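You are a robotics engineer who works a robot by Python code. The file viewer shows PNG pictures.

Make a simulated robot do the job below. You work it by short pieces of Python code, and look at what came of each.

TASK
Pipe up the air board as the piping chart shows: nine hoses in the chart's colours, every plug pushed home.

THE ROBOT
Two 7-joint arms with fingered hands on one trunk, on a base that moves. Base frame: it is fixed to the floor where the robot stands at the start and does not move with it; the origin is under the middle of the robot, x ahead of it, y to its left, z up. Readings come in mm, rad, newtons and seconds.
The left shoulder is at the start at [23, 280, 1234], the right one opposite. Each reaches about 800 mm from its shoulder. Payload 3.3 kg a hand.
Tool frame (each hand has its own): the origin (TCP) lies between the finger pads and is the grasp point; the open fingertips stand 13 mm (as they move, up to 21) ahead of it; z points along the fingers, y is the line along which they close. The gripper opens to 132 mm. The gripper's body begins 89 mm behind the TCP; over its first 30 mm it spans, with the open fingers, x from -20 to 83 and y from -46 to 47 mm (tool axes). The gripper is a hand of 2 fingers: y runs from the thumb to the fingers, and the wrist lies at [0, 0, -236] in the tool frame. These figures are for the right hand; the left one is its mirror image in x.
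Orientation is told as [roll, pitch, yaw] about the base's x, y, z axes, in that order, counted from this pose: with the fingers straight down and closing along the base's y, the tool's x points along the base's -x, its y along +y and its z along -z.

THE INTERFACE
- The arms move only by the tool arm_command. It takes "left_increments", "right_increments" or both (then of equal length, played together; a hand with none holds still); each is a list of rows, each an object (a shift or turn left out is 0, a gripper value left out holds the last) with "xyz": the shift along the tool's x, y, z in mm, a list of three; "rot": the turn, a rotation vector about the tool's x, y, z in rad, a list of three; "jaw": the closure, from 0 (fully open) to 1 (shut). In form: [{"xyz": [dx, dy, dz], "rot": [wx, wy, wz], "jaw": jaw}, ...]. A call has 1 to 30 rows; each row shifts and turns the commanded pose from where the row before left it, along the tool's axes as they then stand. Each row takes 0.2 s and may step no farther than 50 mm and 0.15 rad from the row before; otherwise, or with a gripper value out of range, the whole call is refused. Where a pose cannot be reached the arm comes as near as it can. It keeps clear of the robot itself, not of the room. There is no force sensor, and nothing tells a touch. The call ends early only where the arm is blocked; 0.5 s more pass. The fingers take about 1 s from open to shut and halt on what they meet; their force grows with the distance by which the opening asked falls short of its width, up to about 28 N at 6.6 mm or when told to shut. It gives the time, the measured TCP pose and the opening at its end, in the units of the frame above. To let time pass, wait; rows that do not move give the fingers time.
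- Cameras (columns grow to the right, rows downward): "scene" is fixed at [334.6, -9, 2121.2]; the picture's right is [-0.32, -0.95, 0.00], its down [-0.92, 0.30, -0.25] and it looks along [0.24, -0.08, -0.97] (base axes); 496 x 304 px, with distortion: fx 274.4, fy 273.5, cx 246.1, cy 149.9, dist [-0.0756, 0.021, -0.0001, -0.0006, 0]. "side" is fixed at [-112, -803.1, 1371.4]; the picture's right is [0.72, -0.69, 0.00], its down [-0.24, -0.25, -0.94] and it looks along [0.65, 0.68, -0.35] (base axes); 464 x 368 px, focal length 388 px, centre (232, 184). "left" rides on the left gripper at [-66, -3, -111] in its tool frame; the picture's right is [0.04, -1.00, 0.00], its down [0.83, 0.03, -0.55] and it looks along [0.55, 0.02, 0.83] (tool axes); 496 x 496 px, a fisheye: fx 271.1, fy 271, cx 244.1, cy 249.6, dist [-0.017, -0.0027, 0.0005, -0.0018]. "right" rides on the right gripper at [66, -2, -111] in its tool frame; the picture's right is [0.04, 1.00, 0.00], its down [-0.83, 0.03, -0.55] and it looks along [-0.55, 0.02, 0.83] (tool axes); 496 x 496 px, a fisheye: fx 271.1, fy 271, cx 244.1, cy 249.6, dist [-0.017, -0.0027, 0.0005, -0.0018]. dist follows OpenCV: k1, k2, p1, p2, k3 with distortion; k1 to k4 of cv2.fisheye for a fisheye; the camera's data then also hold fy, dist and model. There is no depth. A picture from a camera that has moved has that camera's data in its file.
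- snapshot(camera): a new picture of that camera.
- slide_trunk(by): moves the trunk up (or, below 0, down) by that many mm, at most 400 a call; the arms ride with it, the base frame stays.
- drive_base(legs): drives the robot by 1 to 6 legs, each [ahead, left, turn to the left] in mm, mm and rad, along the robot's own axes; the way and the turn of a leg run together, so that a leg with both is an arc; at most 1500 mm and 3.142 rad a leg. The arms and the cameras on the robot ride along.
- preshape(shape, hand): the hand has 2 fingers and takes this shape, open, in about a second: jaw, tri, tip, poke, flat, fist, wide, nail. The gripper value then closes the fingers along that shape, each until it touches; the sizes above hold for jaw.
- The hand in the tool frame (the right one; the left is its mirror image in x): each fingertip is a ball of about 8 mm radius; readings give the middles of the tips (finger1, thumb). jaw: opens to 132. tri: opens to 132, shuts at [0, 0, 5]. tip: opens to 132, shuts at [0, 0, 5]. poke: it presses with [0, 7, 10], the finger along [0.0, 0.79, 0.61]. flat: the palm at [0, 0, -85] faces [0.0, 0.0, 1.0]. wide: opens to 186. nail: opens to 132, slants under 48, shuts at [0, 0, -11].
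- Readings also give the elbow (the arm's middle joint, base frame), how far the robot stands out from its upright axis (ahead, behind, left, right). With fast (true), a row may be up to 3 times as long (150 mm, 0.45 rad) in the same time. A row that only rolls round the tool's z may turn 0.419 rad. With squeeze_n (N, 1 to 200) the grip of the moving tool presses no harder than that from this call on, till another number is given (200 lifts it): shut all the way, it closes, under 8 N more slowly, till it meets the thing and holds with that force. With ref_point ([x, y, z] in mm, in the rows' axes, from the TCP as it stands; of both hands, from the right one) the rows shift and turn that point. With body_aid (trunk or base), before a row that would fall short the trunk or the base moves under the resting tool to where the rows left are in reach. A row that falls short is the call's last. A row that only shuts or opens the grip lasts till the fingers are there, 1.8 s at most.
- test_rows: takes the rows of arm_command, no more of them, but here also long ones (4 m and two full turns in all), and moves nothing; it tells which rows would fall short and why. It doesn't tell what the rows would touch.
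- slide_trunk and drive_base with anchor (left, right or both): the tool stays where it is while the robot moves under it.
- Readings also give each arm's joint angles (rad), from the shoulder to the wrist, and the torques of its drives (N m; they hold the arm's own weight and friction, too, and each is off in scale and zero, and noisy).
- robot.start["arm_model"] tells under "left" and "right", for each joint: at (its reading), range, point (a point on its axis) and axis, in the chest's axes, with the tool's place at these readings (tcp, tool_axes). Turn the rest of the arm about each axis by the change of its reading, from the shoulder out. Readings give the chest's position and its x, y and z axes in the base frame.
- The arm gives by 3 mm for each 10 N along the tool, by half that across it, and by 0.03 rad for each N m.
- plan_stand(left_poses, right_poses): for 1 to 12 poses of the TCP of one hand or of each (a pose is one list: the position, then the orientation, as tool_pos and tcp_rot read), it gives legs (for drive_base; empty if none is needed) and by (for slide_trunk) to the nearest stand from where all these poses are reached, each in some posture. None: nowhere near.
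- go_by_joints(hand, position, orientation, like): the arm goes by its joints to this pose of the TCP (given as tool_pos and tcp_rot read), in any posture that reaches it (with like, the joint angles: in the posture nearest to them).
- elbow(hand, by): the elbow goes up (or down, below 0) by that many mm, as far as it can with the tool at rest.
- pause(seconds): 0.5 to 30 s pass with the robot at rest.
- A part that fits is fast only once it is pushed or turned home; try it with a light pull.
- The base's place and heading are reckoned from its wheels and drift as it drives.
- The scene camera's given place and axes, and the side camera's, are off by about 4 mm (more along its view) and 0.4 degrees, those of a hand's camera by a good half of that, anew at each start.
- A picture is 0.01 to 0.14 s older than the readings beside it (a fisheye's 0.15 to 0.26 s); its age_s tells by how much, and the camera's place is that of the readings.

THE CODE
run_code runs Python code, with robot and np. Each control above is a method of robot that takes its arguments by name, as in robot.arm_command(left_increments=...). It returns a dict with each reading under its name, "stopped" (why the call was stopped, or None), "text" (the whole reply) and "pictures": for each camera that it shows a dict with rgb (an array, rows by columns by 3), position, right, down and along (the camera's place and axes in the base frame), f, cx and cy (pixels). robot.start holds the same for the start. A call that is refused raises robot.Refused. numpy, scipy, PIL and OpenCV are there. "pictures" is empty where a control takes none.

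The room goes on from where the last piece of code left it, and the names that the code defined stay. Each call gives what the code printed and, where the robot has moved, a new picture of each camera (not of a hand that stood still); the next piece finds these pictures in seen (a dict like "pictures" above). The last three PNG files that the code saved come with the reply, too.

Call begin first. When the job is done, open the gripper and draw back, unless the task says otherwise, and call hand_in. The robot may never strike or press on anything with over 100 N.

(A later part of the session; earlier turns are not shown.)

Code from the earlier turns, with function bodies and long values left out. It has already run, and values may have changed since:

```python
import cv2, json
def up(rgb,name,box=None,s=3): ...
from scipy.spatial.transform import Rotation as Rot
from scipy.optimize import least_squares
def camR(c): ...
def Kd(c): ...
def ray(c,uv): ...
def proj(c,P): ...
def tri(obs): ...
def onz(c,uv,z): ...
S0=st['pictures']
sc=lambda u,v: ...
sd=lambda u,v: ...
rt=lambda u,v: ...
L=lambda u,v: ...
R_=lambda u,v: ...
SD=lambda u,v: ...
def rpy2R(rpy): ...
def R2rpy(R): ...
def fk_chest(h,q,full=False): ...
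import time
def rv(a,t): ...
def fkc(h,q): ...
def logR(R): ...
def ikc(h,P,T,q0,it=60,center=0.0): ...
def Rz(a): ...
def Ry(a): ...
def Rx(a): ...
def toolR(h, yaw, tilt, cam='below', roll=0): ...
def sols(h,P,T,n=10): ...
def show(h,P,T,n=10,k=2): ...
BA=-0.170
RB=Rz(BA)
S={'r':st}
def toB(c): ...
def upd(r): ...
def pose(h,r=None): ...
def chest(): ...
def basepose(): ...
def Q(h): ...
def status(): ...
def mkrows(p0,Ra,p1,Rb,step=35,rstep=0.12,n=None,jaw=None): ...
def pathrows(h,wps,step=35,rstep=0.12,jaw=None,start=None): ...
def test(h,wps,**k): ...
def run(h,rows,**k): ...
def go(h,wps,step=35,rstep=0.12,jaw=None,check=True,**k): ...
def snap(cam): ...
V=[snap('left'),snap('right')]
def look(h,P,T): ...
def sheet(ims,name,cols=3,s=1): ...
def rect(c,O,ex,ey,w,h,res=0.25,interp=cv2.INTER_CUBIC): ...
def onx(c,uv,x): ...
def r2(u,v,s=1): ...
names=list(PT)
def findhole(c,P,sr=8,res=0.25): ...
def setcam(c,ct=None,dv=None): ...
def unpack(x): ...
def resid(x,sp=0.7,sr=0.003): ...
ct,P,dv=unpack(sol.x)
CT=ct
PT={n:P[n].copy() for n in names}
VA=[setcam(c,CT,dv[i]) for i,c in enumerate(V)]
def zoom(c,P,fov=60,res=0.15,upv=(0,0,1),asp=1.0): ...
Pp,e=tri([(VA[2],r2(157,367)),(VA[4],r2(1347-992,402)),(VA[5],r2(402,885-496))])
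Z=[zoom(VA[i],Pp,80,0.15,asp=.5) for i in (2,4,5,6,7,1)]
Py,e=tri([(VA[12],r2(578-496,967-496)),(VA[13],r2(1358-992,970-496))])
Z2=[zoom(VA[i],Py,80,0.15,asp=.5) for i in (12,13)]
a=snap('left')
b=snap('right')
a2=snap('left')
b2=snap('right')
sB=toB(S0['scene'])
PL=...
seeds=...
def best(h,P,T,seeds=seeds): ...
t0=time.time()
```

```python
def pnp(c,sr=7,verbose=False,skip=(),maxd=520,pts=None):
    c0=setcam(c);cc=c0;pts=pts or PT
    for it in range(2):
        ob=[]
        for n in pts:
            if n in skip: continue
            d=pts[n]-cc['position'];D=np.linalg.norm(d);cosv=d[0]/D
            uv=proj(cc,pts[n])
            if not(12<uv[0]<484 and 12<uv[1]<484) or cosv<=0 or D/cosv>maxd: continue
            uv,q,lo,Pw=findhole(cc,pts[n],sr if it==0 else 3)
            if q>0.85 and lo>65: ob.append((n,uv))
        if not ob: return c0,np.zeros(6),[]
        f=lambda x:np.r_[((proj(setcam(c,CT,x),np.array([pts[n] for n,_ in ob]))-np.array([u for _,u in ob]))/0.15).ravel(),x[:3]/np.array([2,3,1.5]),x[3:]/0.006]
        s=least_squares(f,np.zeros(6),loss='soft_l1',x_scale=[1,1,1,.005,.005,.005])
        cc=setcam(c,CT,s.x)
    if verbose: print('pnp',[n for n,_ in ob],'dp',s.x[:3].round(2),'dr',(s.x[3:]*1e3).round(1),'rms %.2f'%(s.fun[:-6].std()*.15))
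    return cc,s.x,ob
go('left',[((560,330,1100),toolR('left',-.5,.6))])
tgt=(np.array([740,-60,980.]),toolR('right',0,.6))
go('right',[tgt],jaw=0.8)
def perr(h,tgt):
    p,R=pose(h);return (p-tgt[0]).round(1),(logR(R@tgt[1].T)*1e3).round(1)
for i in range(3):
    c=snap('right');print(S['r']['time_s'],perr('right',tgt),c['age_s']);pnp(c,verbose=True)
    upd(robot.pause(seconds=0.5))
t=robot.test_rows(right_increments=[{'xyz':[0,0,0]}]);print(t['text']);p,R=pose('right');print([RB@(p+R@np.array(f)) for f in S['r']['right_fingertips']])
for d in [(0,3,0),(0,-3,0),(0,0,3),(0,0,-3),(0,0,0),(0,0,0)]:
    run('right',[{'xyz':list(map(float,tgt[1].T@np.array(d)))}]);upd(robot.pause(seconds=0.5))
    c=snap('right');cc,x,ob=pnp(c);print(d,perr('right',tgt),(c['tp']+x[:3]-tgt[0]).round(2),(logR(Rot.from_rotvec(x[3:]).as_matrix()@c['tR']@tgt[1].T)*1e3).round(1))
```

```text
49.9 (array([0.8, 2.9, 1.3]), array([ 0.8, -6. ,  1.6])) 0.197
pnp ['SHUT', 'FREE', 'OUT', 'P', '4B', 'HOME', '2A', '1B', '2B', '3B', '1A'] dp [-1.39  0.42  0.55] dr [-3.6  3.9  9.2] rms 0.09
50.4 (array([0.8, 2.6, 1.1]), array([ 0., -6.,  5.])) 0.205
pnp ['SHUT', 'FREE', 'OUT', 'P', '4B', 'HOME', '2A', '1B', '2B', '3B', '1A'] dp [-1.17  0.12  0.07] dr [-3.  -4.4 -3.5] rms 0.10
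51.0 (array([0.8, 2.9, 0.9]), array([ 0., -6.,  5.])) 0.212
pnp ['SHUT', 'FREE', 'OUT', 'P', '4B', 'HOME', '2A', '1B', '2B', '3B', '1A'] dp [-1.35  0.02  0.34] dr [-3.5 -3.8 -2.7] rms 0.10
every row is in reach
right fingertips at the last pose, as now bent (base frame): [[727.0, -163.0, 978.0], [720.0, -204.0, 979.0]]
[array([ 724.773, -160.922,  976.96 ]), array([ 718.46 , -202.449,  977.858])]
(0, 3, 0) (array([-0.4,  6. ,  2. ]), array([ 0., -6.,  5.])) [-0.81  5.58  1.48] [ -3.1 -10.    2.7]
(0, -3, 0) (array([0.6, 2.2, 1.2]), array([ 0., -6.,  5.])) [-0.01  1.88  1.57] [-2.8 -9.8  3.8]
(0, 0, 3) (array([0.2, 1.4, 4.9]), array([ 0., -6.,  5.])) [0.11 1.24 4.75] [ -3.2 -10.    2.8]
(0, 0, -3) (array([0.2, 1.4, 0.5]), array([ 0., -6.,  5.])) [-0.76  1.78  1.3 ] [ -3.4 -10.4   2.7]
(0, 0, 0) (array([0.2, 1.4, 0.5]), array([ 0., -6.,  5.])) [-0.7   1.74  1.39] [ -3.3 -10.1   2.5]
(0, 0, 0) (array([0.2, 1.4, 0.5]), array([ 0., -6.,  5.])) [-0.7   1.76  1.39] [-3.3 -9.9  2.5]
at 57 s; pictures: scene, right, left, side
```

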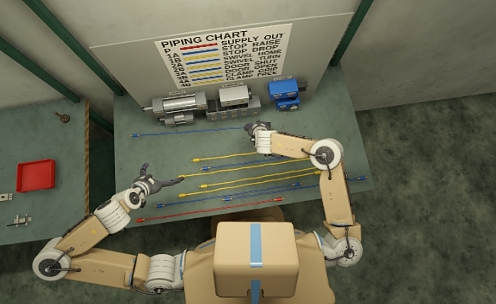

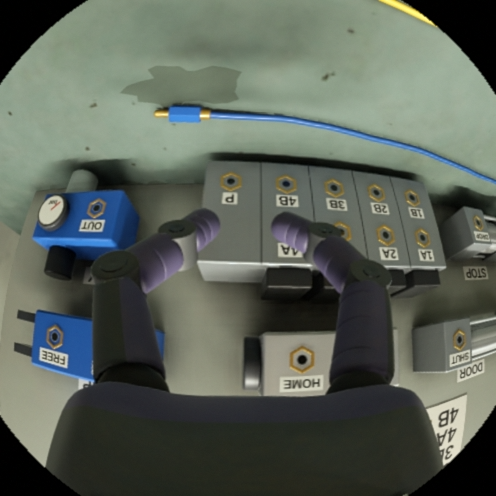

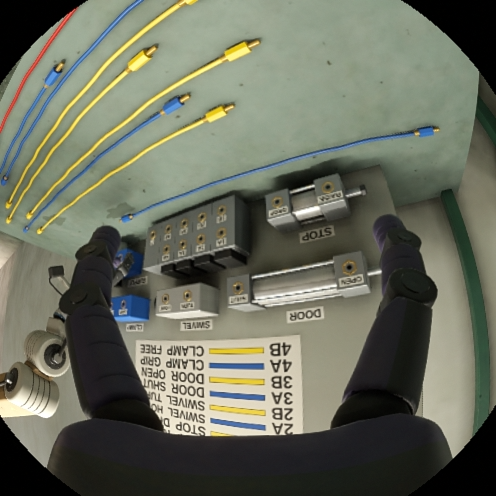

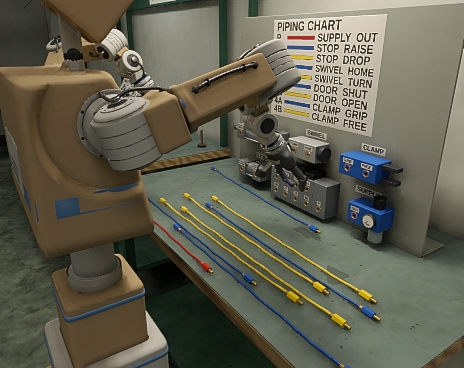

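```python
def zuv(c,z,u,v):
    im,(P,ex,ey,res)=z;h,w=im.shape[:2]
    return proj(c,P+ex*(u-(w-1)/2)*res+ey*(v-(h-1)/2)*res)
print('dot',tri([(VA[i],zuv(VA[i],z,*uv)) for i,z,uv in zip((2,4,5,6,7),Z,[(401,120),(294,60),(280,58),(359,80),(380,94)])]))
DIM=dict(Lb=26.,Rc=8.3,Ln=14.,rn=3.5,Lf=8.,rf=4.6,rt=2.5)
def plugR(yaw,pitch,roll): return Rz(yaw)@Ry(-pitch)@Rx(roll)   # pitch>0: nose up
def inside(X,D,m=0.25):
    x=X[...,0];r=np.hypot(X[...,1],X[...,2]);a=np.arange(6)*np.pi/3+np.pi/6
    hx=(X[...,1,None]*np.cos(a)+X[...,2,None]*np.sin(a)).max(-1);H=D['Lb']/2
    return ((np.abs(x)<H-m)&(hx<D['Rc']*.866-m))|((x>0)&(x<H+D['Ln']-1.5)&(r<D['rn']-m))|((x<0)&(x>-H-D['Lf']+m)&(r<D['rf']-m))|((x<0)&(x>-H-D['Lf']-25)&(r<3))
def edgepts(C,D):
    # C camera in plug frame -> points, tangents, tags
    H=D['Lb']/2;pts=[];tg=[];tag=[]
    a=np.arange(7)*np.pi/3;Vx=np.c_[np.zeros(7),D['Rc']*np.cos(a),D['Rc']*np.sin(a)];ex=np.array([1.,0,0])
    for i in range(6):
        for s in np.linspace(-.85,.85,12): pts.append(Vx[i]+ex*s*H);tg.append(ex);tag.append(('L',i))
        for sg in (1,-1):
            for s in (.2,.4,.6,.8): pts.append(Vx[i]*(1-s)+Vx[i+1]*s+ex*sg*H);tg.append((Vx[i+1]-Vx[i])/D['Rc']);tag.append(('E',i,sg))
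    rc=np.hypot(C[1],C[2]);ph=np.arctan2(C[2],C[1])
    for r,xs,nm in [(D['rn'],np.linspace(H+1,H+D['Ln']-D['rt']-.3,8),'N'),(D['rf'],np.linspace(-H-D['Lf']+1,-H-1,5),'F')]:
        dl=np.arccos(min(r/rc,1))
        for sg in (1,-1):
            for x in xs: pts.append([x,r*np.cos(ph+sg*dl),r*np.sin(ph+sg*dl)]);tg.append(ex);tag.append((nm,))
    # tip outline: support points of a disc rounded by rt
    T=np.array([H+D['Ln']-D['rt'],0,0]);v=C-T;v/=np.linalg.norm(v);e1=ex-v*v[0];e1/=np.linalg.norm(e1);e2=np.cross(v,e1)
    for t in np.linspace(-1.2,1.2,9):
        n=e1*np.cos(t)+e2*np.sin(t);nr=n*np.array([0,1,1]);nr=nr/max(np.linalg.norm(nr),.15)
        pts.append(T+nr*(D['rn']-D['rt'])+n*D['rt']);tg.append(np.cross(v,n));tag.append(('T',))
    for t in np.linspace(0,2*np.pi,16,endpoint=False):
        pts.append([-H-D['Lf'],D['rf']*np.cos(ph+t),D['rf']*np.sin(ph+t)]);tg.append([0,-np.sin(ph+t),np.cos(ph+t)]);tag.append(('R',t))
    return np.array(pts,float),np.array(tg,float),tag
def visible(C,D,pts,tag):
    a=np.arange(6)*np.pi/3+np.pi/6;fv=(C[1]*np.cos(a)+C[2]*np.sin(a))>D['Rc']*.866;H=D['Lb']/2;ev={1:C[0]>H,-1:C[0]<-H};w=[]
    for t in tag:
        if t[0]=='L': k=int(fv[t[1]])+int(fv[t[1]-1]);w.append([0,1,0][k])
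        elif t[0]=='E': k=int(fv[t[1]])+int(ev[t[2]]);w.append([0,1,0][k])
        elif t[0]=='R': w.append(1 if (np.cos(t[1])<-.05 and C[0]<-H-D['Lf']) else 0)
        else: w.append(1)
    d=C-pts;d/=np.linalg.norm(d,axis=1)[:,None]
    X=pts[:,None,:]+d[:,None,:]*np.linspace(1,50,60)[None,:,None]
    return (np.array(w)>0)&~inside(X,D).any(1)
def labimg(c):
    if 'lab' not in c:
        l=cv2.cvtColor(np.ascontiguousarray(c['rgb']).astype(np.float32)/255,cv2.COLOR_RGB2Lab);c['lab']=l*np.array([.35,1,1],np.float32)
    return c['lab']
def occl(c,W,sph):
    ok=np.ones(len(W),bool);d=W-c['position'];Ln=np.linalg.norm(d,axis=1);d=d/Ln[:,None]
    for s,r in sph:
        t=np.clip(d@(s-c['position']),0,Ln);ok&=np.linalg.norm(c['position']+d*t[:,None]-s,axis=1)>r
    return ok
def fitplug(cams,x0,sig=(5,5,5,.3,.3,.6),dims=(),D=None,sph=(),srs=(4,3,2,1.5,1.5),prior=None):
    D=dict(D or DIM);x=np.r_[x0,[D[k] for k in dims]].astype(float);xp=x.copy();sg=np.r_[sig,[2.]*len(dims)]
    def geo(x,c):
        Dd=dict(D);Dd.update(zip(dims,x[6:]));R=plugR(*x[3:6]);C=R.T@(c['position']-x[:3]);p,t,tag=edgepts(C,Dd)
        return x[:3]+p@R.T,t@R.T,C,Dd,p,tag
    for sr in srs:
        M=[]
        for c in cams:
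            W,T,C,Dd,p,tag=geo(x,c);ok=visible(C,Dd,p,tag)&occl(c,W,sph)
            uv=proj(c,W);t=proj(c,W+T*.3)-uv;t/=np.linalg.norm(t,axis=1)[:,None]+1e-9;n=np.c_[-t[:,1],t[:,0]]
            k=min(1,max(.5,150/np.linalg.norm(C)))
            s=np.arange(-sr*k-1,sr*k+1.01,.125);pr=0
            for o in (-.6,0,.6):
                G=(uv[:,None,:]+t[:,None,:]*o+n[:,None,:]*s[None,:,None]).astype(np.float32)
                pr=pr+cv2.remap(labimg(c),G[...,0],G[...,1],cv2.INTER_CUBIC)/3
            g=np.linalg.norm(pr[:,12:]-pr[:,:-12],axis=2);ss=s[6:-6]
            j=(g*np.exp(-(ss/(sr*k*1.5))**2/2)).argmax(1)
            for _ in range(3):
                ar=np.arange(len(j));jl=np.clip(j-1,0,len(ss)-1);jr=np.clip(j+1,0,len(ss)-1)
                j=np.where(g[ar,jr]>g[ar,j],jr,np.where(g[ar,jl]>g[ar,j],jl,j))
            gm=g[np.arange(len(j)),j];ok&=(j>0)&(j<len(ss)-1)&(gm>7)
            M.append((ok,uv+n*ss[j][:,None],n,np.clip(gm/25,0,1)))
        def f(x):
            o=[(((proj(c,geo(x,c)[0])-m[1])*m[2]).sum(1)*m[3])[m[0]]/.3 for c,m in zip(cams,M)]
            return np.concatenate(o+[(x-xp)/sg]+([prior(x)] if prior else []))
        s_=least_squares(f,x,loss='soft_l1',x_scale=np.r_[1,1,1,.05,.05,.1,[1]*len(dims)],max_nfev=12,diff_step=None);x=s_.x
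    n=sum(m[0].sum() for m in M);cov=np.linalg.inv(s_.jac.T@s_.jac)
    return x,dict(n=int(n),rms=float(np.sqrt((s_.fun[:n]**2).mean())*.3),sd=np.sqrt(np.diag(cov)),M=M,cost=float(np.median(np.abs(s_.fun[:n]))*.3))
def toz(c,z,W):
    im,(P,ex,ey,res)=z;h,w=im.shape[:2];W=np.atleast_2d(W);n=np.cross(ex,ey);d=W-c['position']
    X=c['position']+d*(((P-c['position'])@n)/(d@n))[:,None]-P
    return np.c_[X@ex/res+(w-1)/2,X@ey/res+(h-1)/2]
def overlay(c,x,D=None,fov=70,res=.14,asp=.75,marks=(),ctr=None,upv=(0,0,1)):
    D=D or DIM;z=zoom(c,x[:3] if ctr is None else ctr,fov,res,upv,asp);im=z[0].copy();R=plugR(*x[3:6]);C=R.T@(c['position']-x[:3])
    p,t,tag=edgepts(C,D);ok=visible(C,D,p,tag)
    for u in toz(c,z,x[:3]+p[ok]@R.T): cv2.circle(im,(int(u[0]*8),int(u[1]*8)),12,(255,0,255),-1,cv2.LINE_AA,3)
    for m in marks:
        u=toz(c,z,m)[0];cv2.drawMarker(im,(int(round(u[0])),int(round(u[1]))),(0,255,0),cv2.MARKER_CROSS,12,1)
    return im
cams=[VA[i] for i in (2,4,5,6,7)]
x,inf=fitplug(cams,np.r_[Pp,-1.64,0,0],dims=('Lb','Rc','Ln','rn','Lf','rf'));print(x,inf['n'],inf['rms'],inf['sd'])
D1=dict(DIM);D1.update(zip(('Lb','Rc','Ln','rn','Lf','rf'),x[6:]))
xB1R=x[:6].copy()
x2,inf=fitplug([VA[12],VA[13]],np.r_[Py,1.57,0,0],dims=('Lb','Rc','Ln','rn','Lf','rf'));print(x2,inf['n'],inf['rms'],inf['sd'])
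sheet([overlay(c,x,D1,asp=.5) for c in cams[:4]]+[overlay(c,x2,D1,asp=.5) for c in (VA[12],VA[13])],'p.png',2)
```

```text
dot (array([ 786.259, -124.283,  852.086]), [0.1954057873981651, 0.3506552821194158, 0.4375300912775911, 0.44781387899782205, 0.28495484573490504])
[ 767.193 -109.783  859.989   -1.635   -0.013   -0.098   25.696    7.51    14.243    3.145    7.473    4.213] 384 0.2354967317978484 [0.096 0.042 0.119 0.007 0.008 0.032 0.11  0.068 0.112 0.045 0.268 0.068]
[647.883 237.456 857.999   1.57    0.047  -0.026  26.407   7.945  14.163   3.213   8.09    4.395] 158 0.22602243248577375 [0.078 0.046 0.263 0.004 0.013 0.045 0.104 0.092 0.122 0.059 0.445 0.086]
at 57 s; pictures: p.png
```

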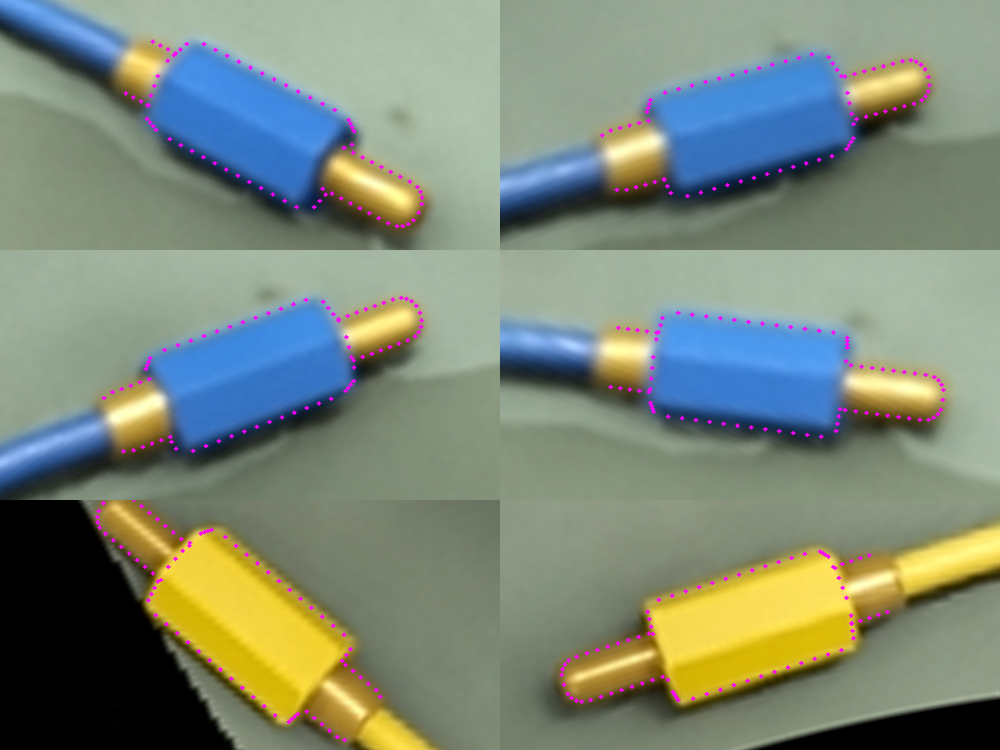

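```python
DIM.update(Lb=26.,Rc=8.0,Ln=14.2,rn=3.25,Lf=8.,rf=4.4);ZT=852.1
def settle(t=.5): upd(robot.pause(seconds=t))
def shift(h,d,step=35,w=None,**k):
    p,R=pose(h);return run(h,mkrows(p,R,p+np.array(d,float),R if w is None else Rot.from_rotvec(w).as_matrix()@R,step),**k)
def locate(h,verbose=True,**k):
    settle();c=snap(h);cc,x,ob=pnp(c,verbose=verbose,**k)
    cc['tp2']=c['tp']+x[:3];cc['tR2']=Rot.from_rotvec(x[3:]).as_matrix()@c['tR'];cc['nob']=len(ob);cc['dv']=x
    return cc
go('right',[((785,-106,905),toolR('right',0,.6))],jaw=0.99)
c=locate('right');print(c['tp2'],c['tR2'][:,2],S['r']['right_fingertips'])
shift('right',np.array([797,-106,880])-c['tp2'],10)
c=locate('right');print(c['tp2'])
up(np.rot90(c['rgb'],2),'p.png',None,2)
```

```text
pnp ['TURN', 'OUT', '4B', '2A', '3A', '2B', '3B'] dp [-0.62 -0.56  0.  ] dr [-1.5  1.2 -1. ] rms 0.12
[ 785.227 -107.044  906.905] [ 0.56  -0.008 -0.828] [[0.3, 5.2, 5.0], [-0.2, -6.0, 4.0]]
pnp ['OUT', '4B', '2A', '3A', '2B', '3B'] dp [-0.88 -1.16 -0.08] dr [-2.5 -1.  -1.6] rms 0.04
[ 796.835 -104.689  880.719]
at 60 s; pictures: scene, right, side, p.png
```

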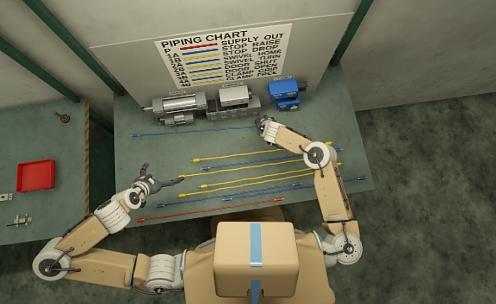

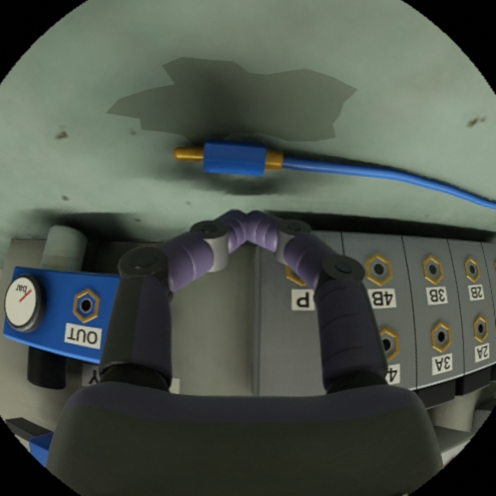

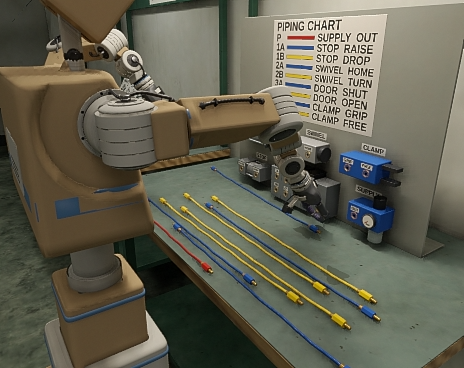

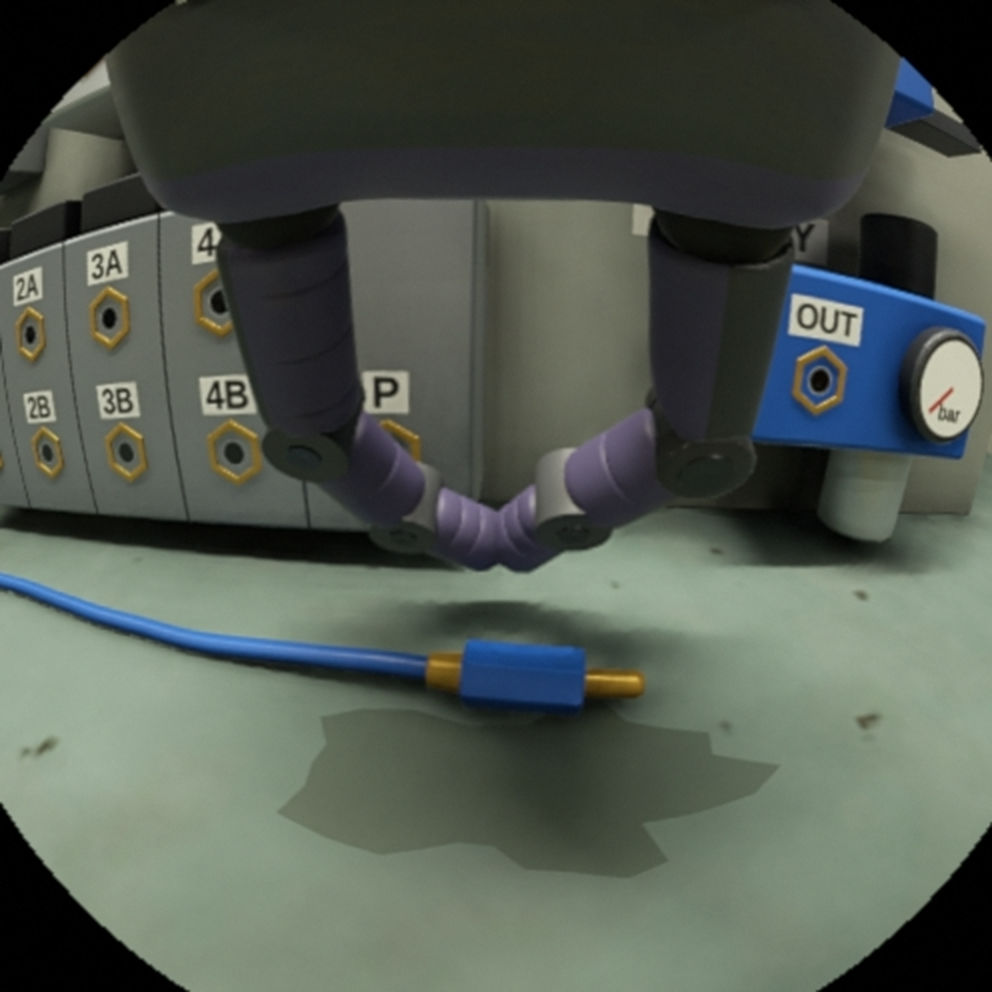

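```python
shift('right',np.array([797,-106,865.2])-c['tp2'],8)
c=locate('right');print(c['tp2']);ims=[np.rot90(c['rgb'],2)]
for i in range(3):
    shift('right',[-24,0,0],8)
    c=locate('right');print(c['tp2']);ims.append(np.rot90(c['rgb'],2))
sheet([m[150:400] for m in ims],'p.png',2,1.5)
```

```text
pnp ['OUT', '4B', '2A', '3A', '2B', '3B'] dp [-1.09 -0.19  0.84] dr [-2.7 -0.2 -1.7] rms 0.05
[ 796.804 -105.929  864.242]
pnp ['P', '2A', '3A', '2B', '3B'] dp [-0.22  0.81 -0.29] dr [-2.  -3.5 -1.4] rms 0.06
[ 774.111 -104.199  863.91 ]
pnp ['P', '2A', '3A', '1B', '2B', '3B', '1A'] dp [-0.31 -0.28 -0.7 ] dr [-3.4 -1.2 -1.2] rms 0.08
[ 750.786 -104.107  864.303]
pnp ['P', '2A', '1B', '2B', '3B', '1A'] dp [-0.2  -0.44 -1.51] dr [-1.5 -1.9  1.2] rms 0.15
[ 725.76  -105.032  864.39 ]
at 66 s; pictures: scene, right, side, p.png
```

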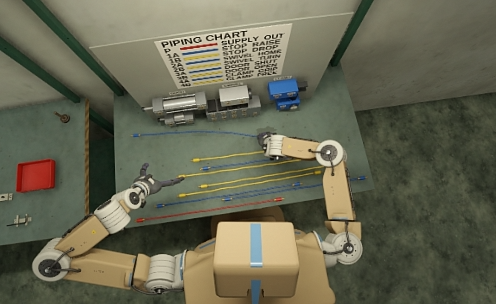

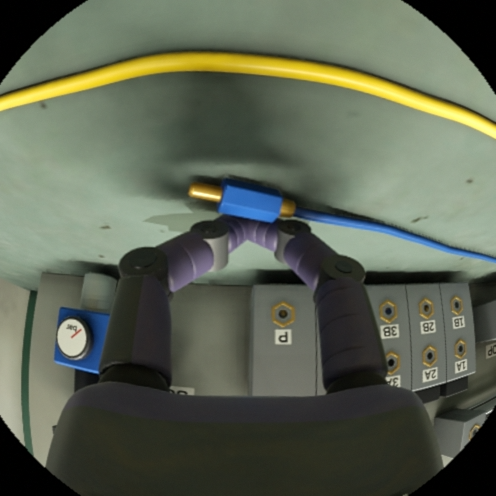

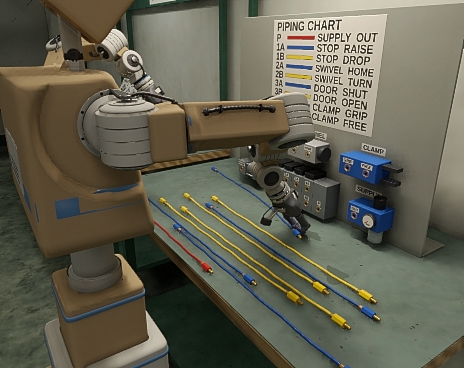

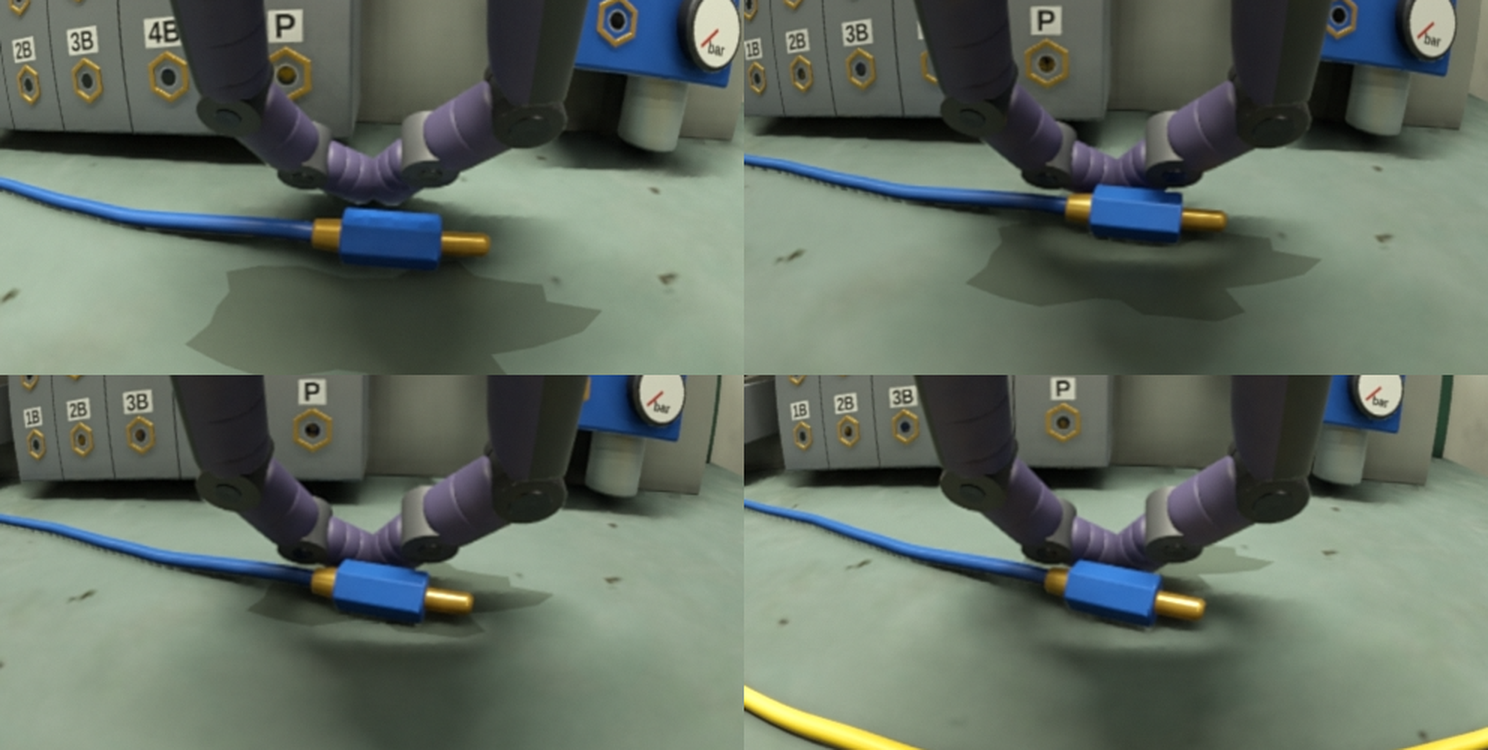

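```python
shift('right',[10,0,2],8);shift('right',[0,0,70],20)
c=locate('right')
xB1R,inf=fitplug([c],np.r_[713,-110,859.1,-1.85,0,0],sig=(8,8,.3,.3,.02,.1),srs=(8,5,3,2,1.5));print(xB1R,inf['n'],inf['rms'])
up(overlay(c,xB1R),'p.png',None,1)
t0=time.time()
for tilt in (.6,.45):
  for dz in [-300,-380,-460,-540]:
    for x in [250,330,410]:
        s=sols('right',np.array((x,-315,dz),float),toolR('right',-np.pi/2,tilt),14)
        up_=[a for a in s if a[1][2]<-1.2];dn=[a for a in s if a[1][2]>=-1.2]
        print(tilt,dz,x,*[('%.2f'%a[0][0],a[0][1].round(2)) if a else None for a in (up_,dn)])
print(time.time()-t0)
```

```text
pnp ['4B', '2A', '3A', '2B', '3B', '1A'] dp [ 0.51  1.36 -0.06] dr [-1.2 -2.4  0.3] rms 0.08
[ 710.782 -109.71   859.127   -1.765    0.001    0.395] 13 0.3739367847167337
0.6 -300 250 None None
0.6 -300 330 None None
0.6 -300 410 ('0.11', array([ 1.9 ,  0.01, -2.44,  1.49, -1.35,  0.28,  2.86])) None
0.6 -380 250 None None
0.6 -380 330 None None
0.6 -380 410 ('0.08', array([ 1.63,  0.01, -2.38,  1.28, -1.38,  0.1 ,  2.81])) None
0.6 -460 250 ('0.06', array([ 1.46, -0.02, -2.51,  1.83, -1.27, -0.16, -2.81])) None
0.6 -460 330 None None
0.6 -460 410 None ('0.12', array([ 0.53,  0.22, -0.74,  1.27, -0.03, -1.89,  0.55]))
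0.6 -540 250 None ('0.16', array([ 0.19,  0.43, -1.03,  1.61,  0.16, -1.85,  0.77]))
0.6 -540 330 None ('0.25', array([ 0.33,  0.26, -0.75,  1.31, -0.36, -1.76,  0.98]))
0.6 -540 410 None ('0.50', array([ 0.72,  0.1 , -0.85,  0.66, -0.75, -1.45,  1.3 ]))
0.45 -300 250 ('0.12', array([ 2.07,  0.2 , -2.35,  2.39, -1.18,  0.09, -2.75])) None
0.45 -300 330 None None
0.45 -300 410 None None
0.45 -380 250 ('0.14', array([ 1.77,  0.16, -2.42,  2.21, -1.2 , -0.13, -2.78])) None
0.45 -380 330 None None
0.45 -380 410 ('0.15', array([ 1.67,  0.18, -2.29,  1.4 , -1.32,  0.06,  2.77])) None
0.45 -460 250 ('0.10', array([ 1.5 ,  0.16, -2.45,  1.95, -1.2 , -0.28, -2.9 ])) None
0.45 -460 330 ('0.01', array([ 1.44,  0.25, -2.24,  1.59, -1.32, -0.23,  2.99])) ('0.02', array([ 0.22,  0.33, -0.58,  1.74,  0.01, -1.98,  0.49]))
0.45 -460 410 None ('0.15', array([ 0.45,  0.21, -0.54,  1.37, -0.04, -1.86,  0.43]))
0.45 -540 250 None ('0.23', array([ 0.12,  0.47, -0.97,  1.7 ,  0.49, -1.78,  0.43]))
0.45 -540 330 ('0.13', array([ 1.08,  0.26, -1.96,  1.18, -1.34, -0.49,  2.66])) ('0.30', array([ 0.24,  0.26, -0.49,  1.4 , -0.58, -1.71,  0.99]))
0.45 -540 410 ('0.24', array([ 0.99,  0.08, -1.52,  0.49, -1.23, -0.68,  1.97])) ('0.57', array([ 0.64,  0.18, -0.66,  0.83, -0.86, -1.44,  1.27]))
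17.98253870010376
at 69 s; pictures: scene, right, side, p.png
```

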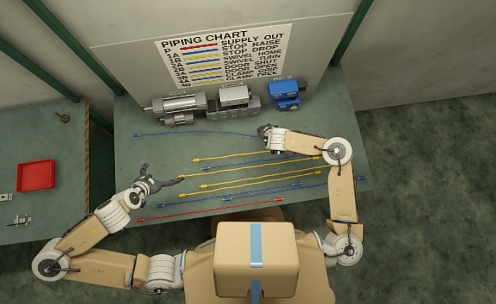

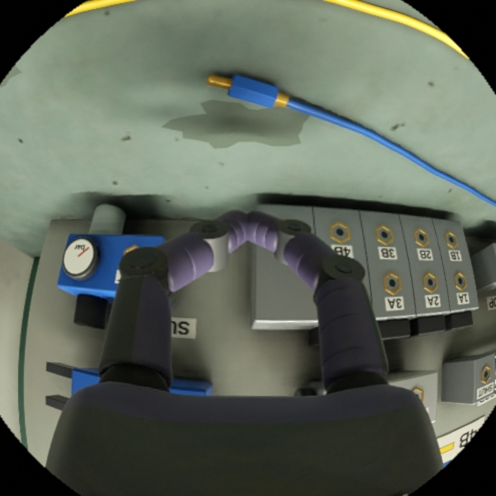

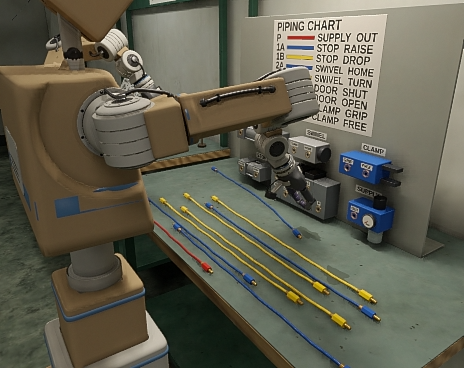

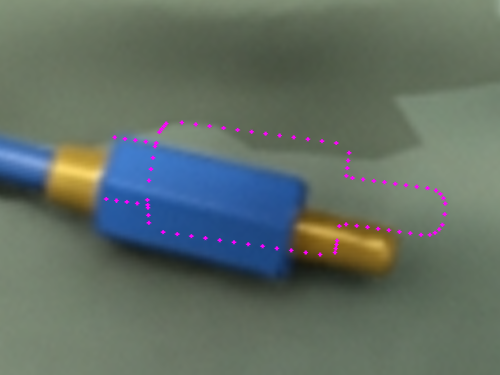

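```python
G={'R':np.eye(3),'t':np.zeros(3)}
def W_(p): return G['R']@(RB.T@np.array(p,float))+G['t']
def pose(h,r=None):
    r=r or S['r'];return W_(r[h+'_tool_pos']),G['R']@RB.T@rpy2R(r[h+'_tcp_rot'])
def chest():
    r=S['r'];return W_(r['chest position']),G['R']@RB.T@np.array(r['chest axes']).T
def basepose():
    x,y,a=S['r']['robot x, y, heading'];p=W_([x,y,0]);return np.array([p[0],p[1],a-BA+np.arctan2(G['R'][1,0],G['R'][0,0])])
def tobase(P,T): return [float(v) for v in RB@(G['R'].T@(np.array(P,float)-G['t']))],[float(v) for v in R2rpy(RB@G['R'].T@T)]
def drive(x,y,a=0,**k):
    b=basepose();legs=[];da=a-b[2]
    if abs(da)>0.02: legs.append([0,0,float(da)]);hd=a
    else: hd=b[2]
    d=Rz(-hd)@np.array([x-b[0],y-b[1],0]);legs.append([float(d[0]),float(d[1]),0])
    r=upd(robot.drive_base(legs=legs,**k));return r
def relocate(h,sr=12,**k):
    c=locate(h,sr=sr,**k)
    if c['nob']>=3:
        Rr=Rz(c['dv'][5]*0.5);d=c['dv'][:3]*np.array([1,1,0])
        G['R']=Rr@G['R'];G['t']=Rr@(G['t']-c['tp'])+c['tp']+d
    return c
def cscore(im,col):
    f=im.astype(np.float32)+8;s=f.sum(2);r,g,b=f[...,0]/s,f[...,1]/s,f[...,2]/s
    sm=lambda x,a,w:np.clip((x-a)/w+.5,0,1)
    warm=sm(r-b,.17,.12)
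    if col=='B': return sm(b-r,.2,.15),warm
    if col=='R': 
        red=sm(r-g,.28,.12);return red,warm*(1-red)
    return warm,warm
def findplug(c,col,P,yaw,sr=25,yr=.5,z=859.1):
    res=.5;im=rect(c,(P[0],P[1],z),(1,0,0),(0,1,0),2*sr+80,2*sr+80,res);a,b=cscore(im,col)
    n=int(36/res);yy,xx=np.mgrid[-n:n+1,-n:n+1]*res;best=(-9,);N=(im.shape[0]-1)//2;k=int(sr/res)
    for t in yaw+np.arange(-yr,yr+.01,.06):
        u=xx*np.cos(t)+yy*np.sin(t);v=np.abs(-xx*np.sin(t)+yy*np.cos(t))
        body=(np.abs(u)<13)&(v<8.5);br=((u>=13)&(u<27)&(v<3.3))|((u<=-13)&(u>-21)&(v<4.4))
        sur=(u>-21)&(u<34)&(v<13)&~body&~br
        f=lambda m,kk:cv2.filter2D(m,-1,kk.astype(np.float32)/body.sum())
        s=(f(a,body)+f(b,br)-f(np.maximum(a,b),sur))[N-k:N+k+1,N-k:N+k+1]
        i,j=np.unravel_index(s.argmax(),s.shape)
        if s[i,j]>best[0]: best=(s[i,j],P[0]+(j-k)*res,P[1]+(i-k)*res,t)
    return np.array([best[1],best[2],z,best[3],0,0]),float(best[0])
def tableplug(c,col,P,yaw,sph=(),**k):
    x0,s=findplug(c,col,P,yaw,**k)
    x,inf=fitplug([c],x0,sig=(3,3,.15,.15,.02,.1),srs=(3,2,1.5),sph=sph)
    print('plug',col,x.round(2),'score %.2f n %d rms %.2f'%(s,inf['n'],inf['rms']));return x
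xB1R=tableplug(c,'B',(711,-110),-1.8);im=overlay(c,xB1R)
go('right',[((680,-130,1030),toolR('right',0,.6)),((600,-230,1080),toolR('right',0,.6))],jaw=.8)
drive(195,240)
go('left',[((740,440,1000),toolR('left',-.2,.6))],jaw=.95)
c=relocate('left');status()
xB1L=tableplug(c,'B',(816,525),1.5)
sheet([im,overlay(c,xB1L)],'p.png',2)
```

```text
plug B [ 707.48 -102.88  859.02   -1.88    0.     -0.03] score 1.18 n 78 rms 0.22
pnp ['RAISE'] dp [ 0.56  3.45 -0.14] dr [ 1.  -0.2  1.3] rms 0.00
t 75.7 base [196.29  234.895  -0.006] chest [ 202.102  232.95  1233.9  ] out [565.0, 307.0, 474.0, 524.0]
left [741.6 435.6 997.5] z [ 0.55  -0.114 -0.827] y [-0.202 -0.979  0.001] w 10.1 q [ 1.97  0.52 -2.08  1.75 -0.89 -0.24  1.  ] el [ 472.  634. 1322.]
right [ 607.5  -32.7 1079.7] z [ 0.565  0.005 -0.825] y [-0.002  1.     0.005] w 25.7 q [ 2.34  0.73 -2.    2.39 -1.25 -0.16  1.61] el [ 391. -227. 1386.]
plug B [814.74 515.2  859.     1.48  -0.02  -0.14] score 0.92 n 80 rms 0.24
at 76 s; pictures: scene, right, left, side, p.png
```

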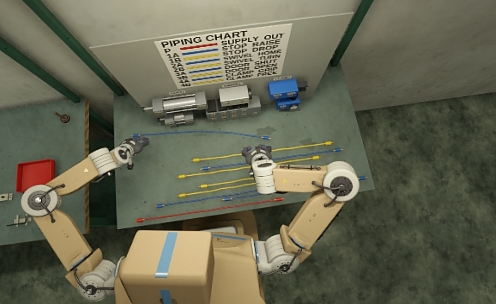

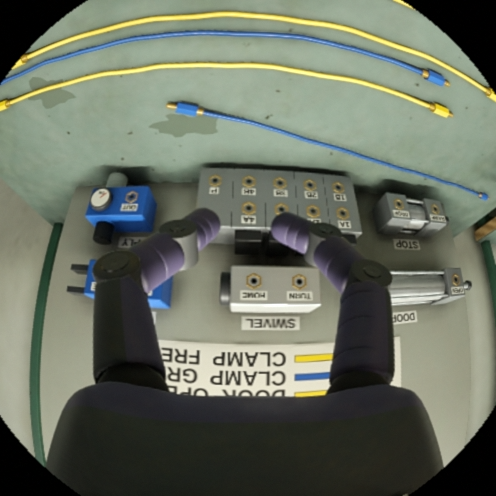

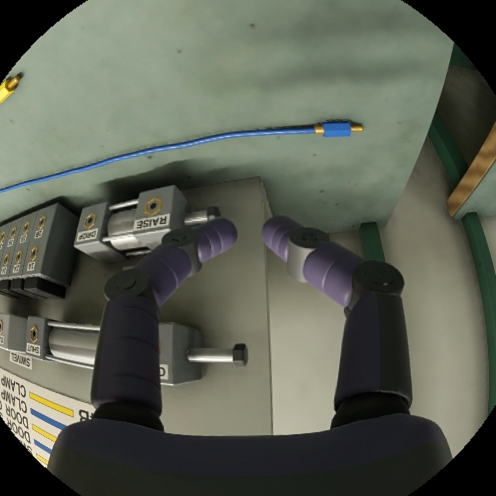

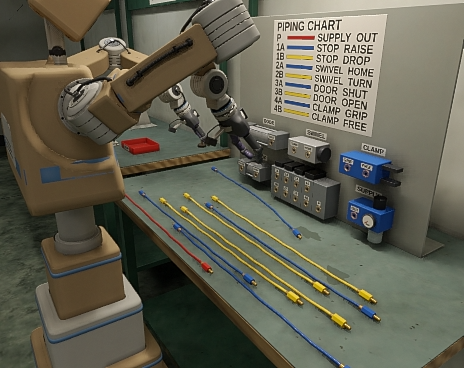

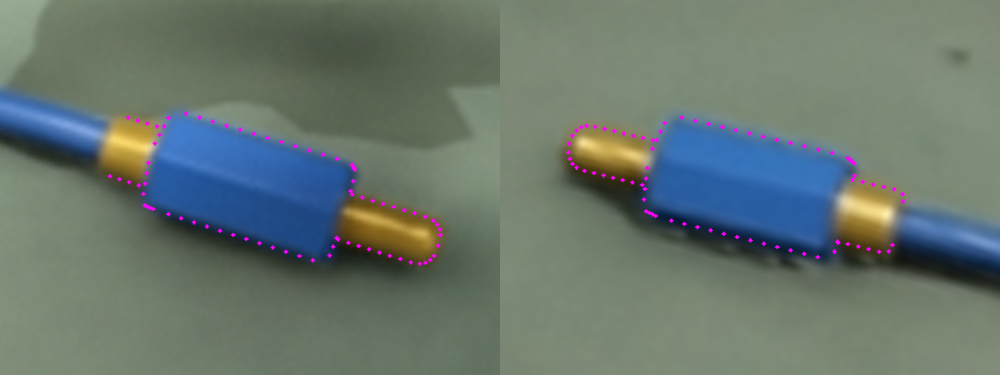

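```python
def goto(h,P,T,tol=1.2,n=2,**k):
    go(h,[(P,T)],**k)
    for i in range(n):
        settle();p,R=pose(h);d=np.array(P,float)-p;w=logR(T@R.T)
        if np.linalg.norm(d)<tol and np.linalg.norm(w)<.015: break
        shift(h,d,w=w if np.linalg.norm(w)>.015 else None)
    else: settle()
T=toolR('left',0,.65)
go('left',[((790,510,930),T)],jaw=.99)
goto('left',(845,511,895),T)
goto('left',(845,511,865.5),T,step=10,n=1)
print(pose('left')[0]);ims=[np.rot90(snap('left')['rgb'],2)]
for d in ([-50,-3,0],[-45,-7,0],[-45,-10,0]):
    shift('left',d,10);settle();print(pose('left')[0]);ims.append(np.rot90(snap('left')['rgb'],2))
sheet([m[150:400] for m in ims],'p.png',2,1)
```

```text
[845.218 511.672 866.1  ]
[796.402 509.38  866.9  ]
[750.639 504.67  865.3  ]
[705.283 494.043 865.5  ]
at 89 s; pictures: scene, left, side, p.png
```

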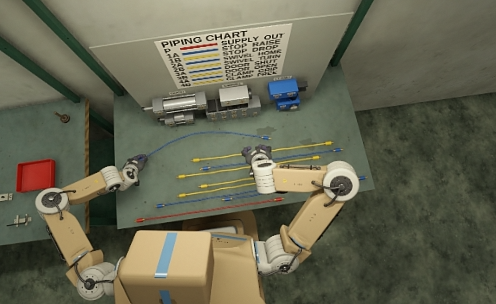

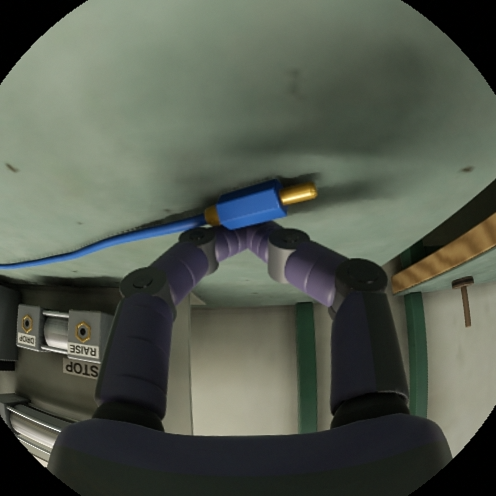

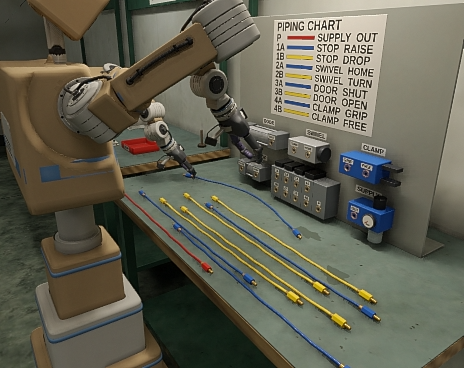

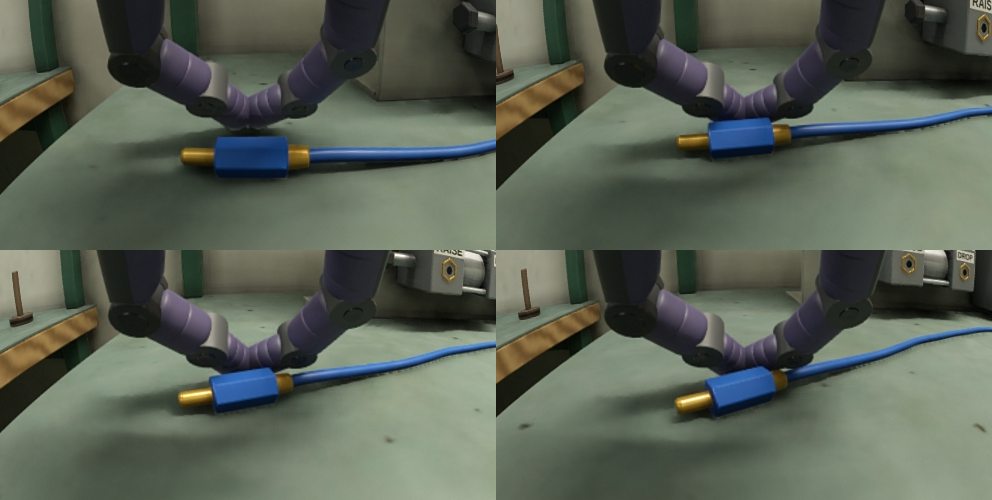

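```python
def rows2(wl,wr,step=35,rstep=.12,jaw=None):
    cur={h:pose(h) for h in('left','right')};out={'left':[],'right':[]}
    for a,b in zip(wl,wr):
        tg={}
        for h,w in(('left',a),('right',b)):
            P,T=w if w is not None else (None,None)
            tg[h]=(cur[h][0] if P is None else np.array(P,float),cur[h][1] if T is None else T)
        n=max(len(mkrows(*cur[h],*tg[h],step,rstep)) for h in tg)
        for h in tg: out[h]+=mkrows(*cur[h],*tg[h],n=n,jaw=jaw);cur[h]=tg[h]
    return out
def go2(wl,wr,step=35,rstep=.12,jaw=None,check=True,**k):
    o=rows2(wl,wr,step,rstep,jaw)
    if check:
        t=o if len(o['left'])<=30 else rows2(wl,wr,step*2.5,rstep*2.5)
        t=robot.test_rows(left_increments=t['left'],right_increments=t['right'])
        if 'every row is in reach' not in t['text']: raise RuntimeError('test: '+t['text'])
    for i in range(0,len(o['left']),30):
        r=upd(robot.arm_command(left_increments=o['left'][i:i+30],right_increments=o['right'][i:i+30],**k))
        if r.get('stopped'): print(r['text'][:300]);break
    return r
def jawfor(w): return float(np.clip(1-w/132,0,1))
shift('left',[10,0,2],8);shift('left',[0,0,80],25)
drive(200,195)
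go2([((690,495,940),toolR('left',-1.2,0))],[((707,-103,940),toolR('right',1.26,0))],jaw=jawfor(32))
settle();status()
cl=locate('left');cr=locate('right')
xl=tableplug(cl,'B',(688,495),1.95);xr=tableplug(cr,'B',(707,-103),-1.88)
sheet([overlay(cl,xl),overlay(cr,xr)],'p.png',2)
```

```text
t 96.5 base [196.989 192.401  -0.005] chest [ 206.96   194.011 1236.3  ] out [575.0, 306.0, 451.0, 419.0]
left [690.2 496.2 940.1] z [ 0.003 -0.001 -1.   ] y [-0.931 -0.366 -0.002] w 30.7 q [ 1.89  0.4  -2.22  1.2  -1.16  0.44 -0.39] el [ 494.  567. 1302.]
right [ 705.9 -101.6  937.9] z [ 0.002  0.004 -1.   ] y [-0.952  0.306 -0.001] w 31.3 q [ 1.85  0.29 -2.27  1.03 -1.14  0.53 -0.5 ] el [ 501. -154. 1292.]
pnp ['OUT'] dp [1.07 5.76 0.34] dr [-0.4 -0.8  2.3] rms 0.00
plug B [688.26 497.68 859.03   2.03   0.01  -0.14] score 0.93 n 77 rms 0.22
plug B [ 707.23 -103.33  859.     -1.9     0.02    0.17] score 0.93 n 76 rms 0.23
at 98 s; pictures: scene, right, left, side, p.png
```

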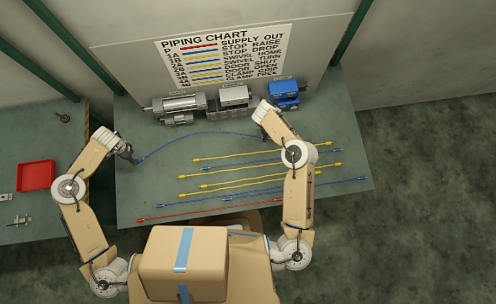

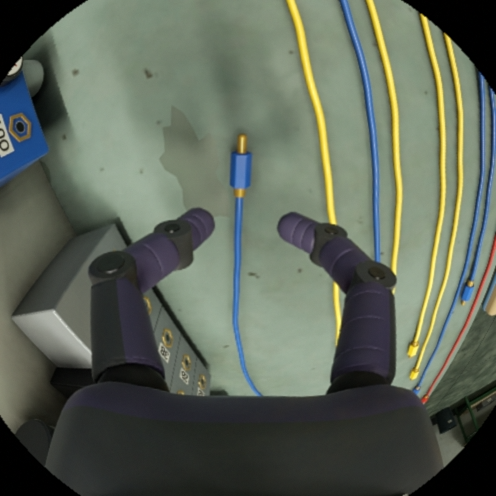

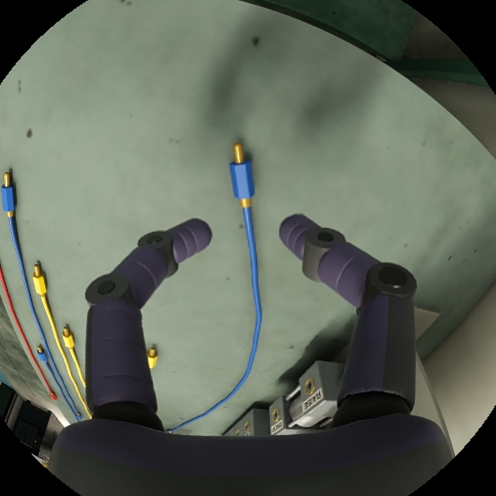

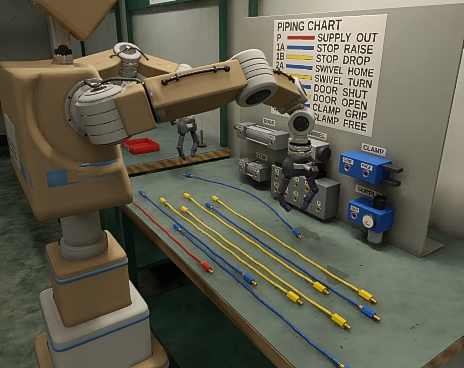

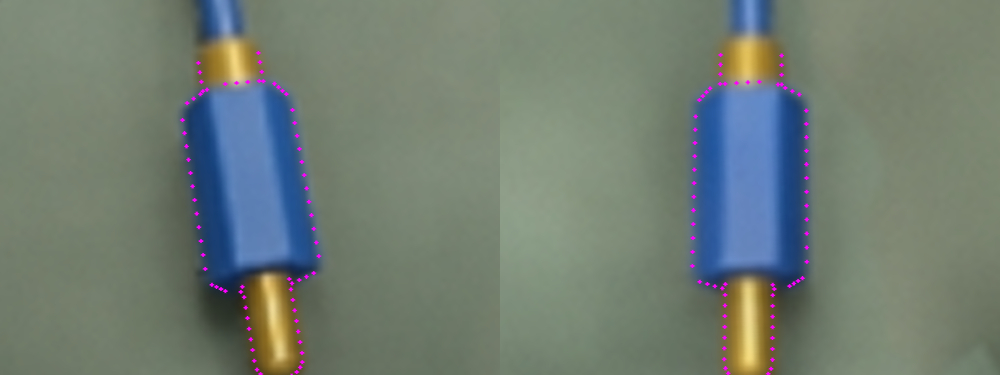

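```python
def tipmid(h): return np.mean(S['r'][h+'_fingertips'],0)
print(S['r']['left_fingertips'],S['r']['right_fingertips'])
xr=tableplug(setcam(cr),'B',(707,-103),-1.88)
def goto2(a,b,tol=1.0,n=2,**k):
    go2([a],[b],**k)
    for i in range(n):
        settle();t=[];need=False
        for h,w in(('left',a),('right',b)):
            if w is None: t.append(None);continue
            p,R=pose(h);d=np.array(w[0],float)-p;e=np.linalg.norm(logR(w[1]@R.T))
            if np.linalg.norm(d)<tol and e<.015: t.append(None)
            else: t.append((w[0],w[1] if e>.015 else None));need=True
        if not need: break
        go2([t[0]],[t[1]],check=False)
    else: settle()
TL=toolR('left',xl[3]-np.pi,0);TR=toolR('right',xr[3]+np.pi,0)
goto2((np.r_[xl[:2],885],TL),(np.r_[xr[:2],885],TR),step=20)
goto2((np.r_[xl[:2],865.3],TL),(np.r_[xr[:2],865.3],TR),step=8,n=1)
print(pose('left')[0],pose('right')[0])
a=[snap('left'),snap('right')]
r=upd(robot.arm_command(left_increments=[{'jaw':1.0}],right_increments=[{'jaw':1.0}]));settle()
print(pose('left')[0],pose('right')[0],S['r']['left_gripper_width'],S['r']['right_gripper_width'],S['r']['left_fingertips'],S['r']['right_fingertips'])
a+=[snap('left'),snap('right')]
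sheet([np.rot90(c['rgb'],2)[200:340,150:350] for c in a],'p.png',2,3)
```

```text
[[0.3, 23.9, 6.4], [-0.4, -24.3, 4.4]] [[-0.2, 23.8, 5.0], [-0.5, -23.8, 4.5]]
plug B [ 706.14 -109.11  859.     -1.9     0.01   -0.21] score 0.93 n 77 rms 0.25
[687.646 496.9   864.8  ] [ 706.226 -110.208  866.4  ]
[687.629 496.999 865.2  ] [ 706.324 -110.191  866.9  ] 10.4 6.2 [[0.0, 14.3, 5.7], [-0.5, -11.7, 4.5]] [[-0.6, 13.8, 5.6], [0.6, -9.9, 4.9]]
at 107 s; pictures: scene, right, left, side, p.png
```

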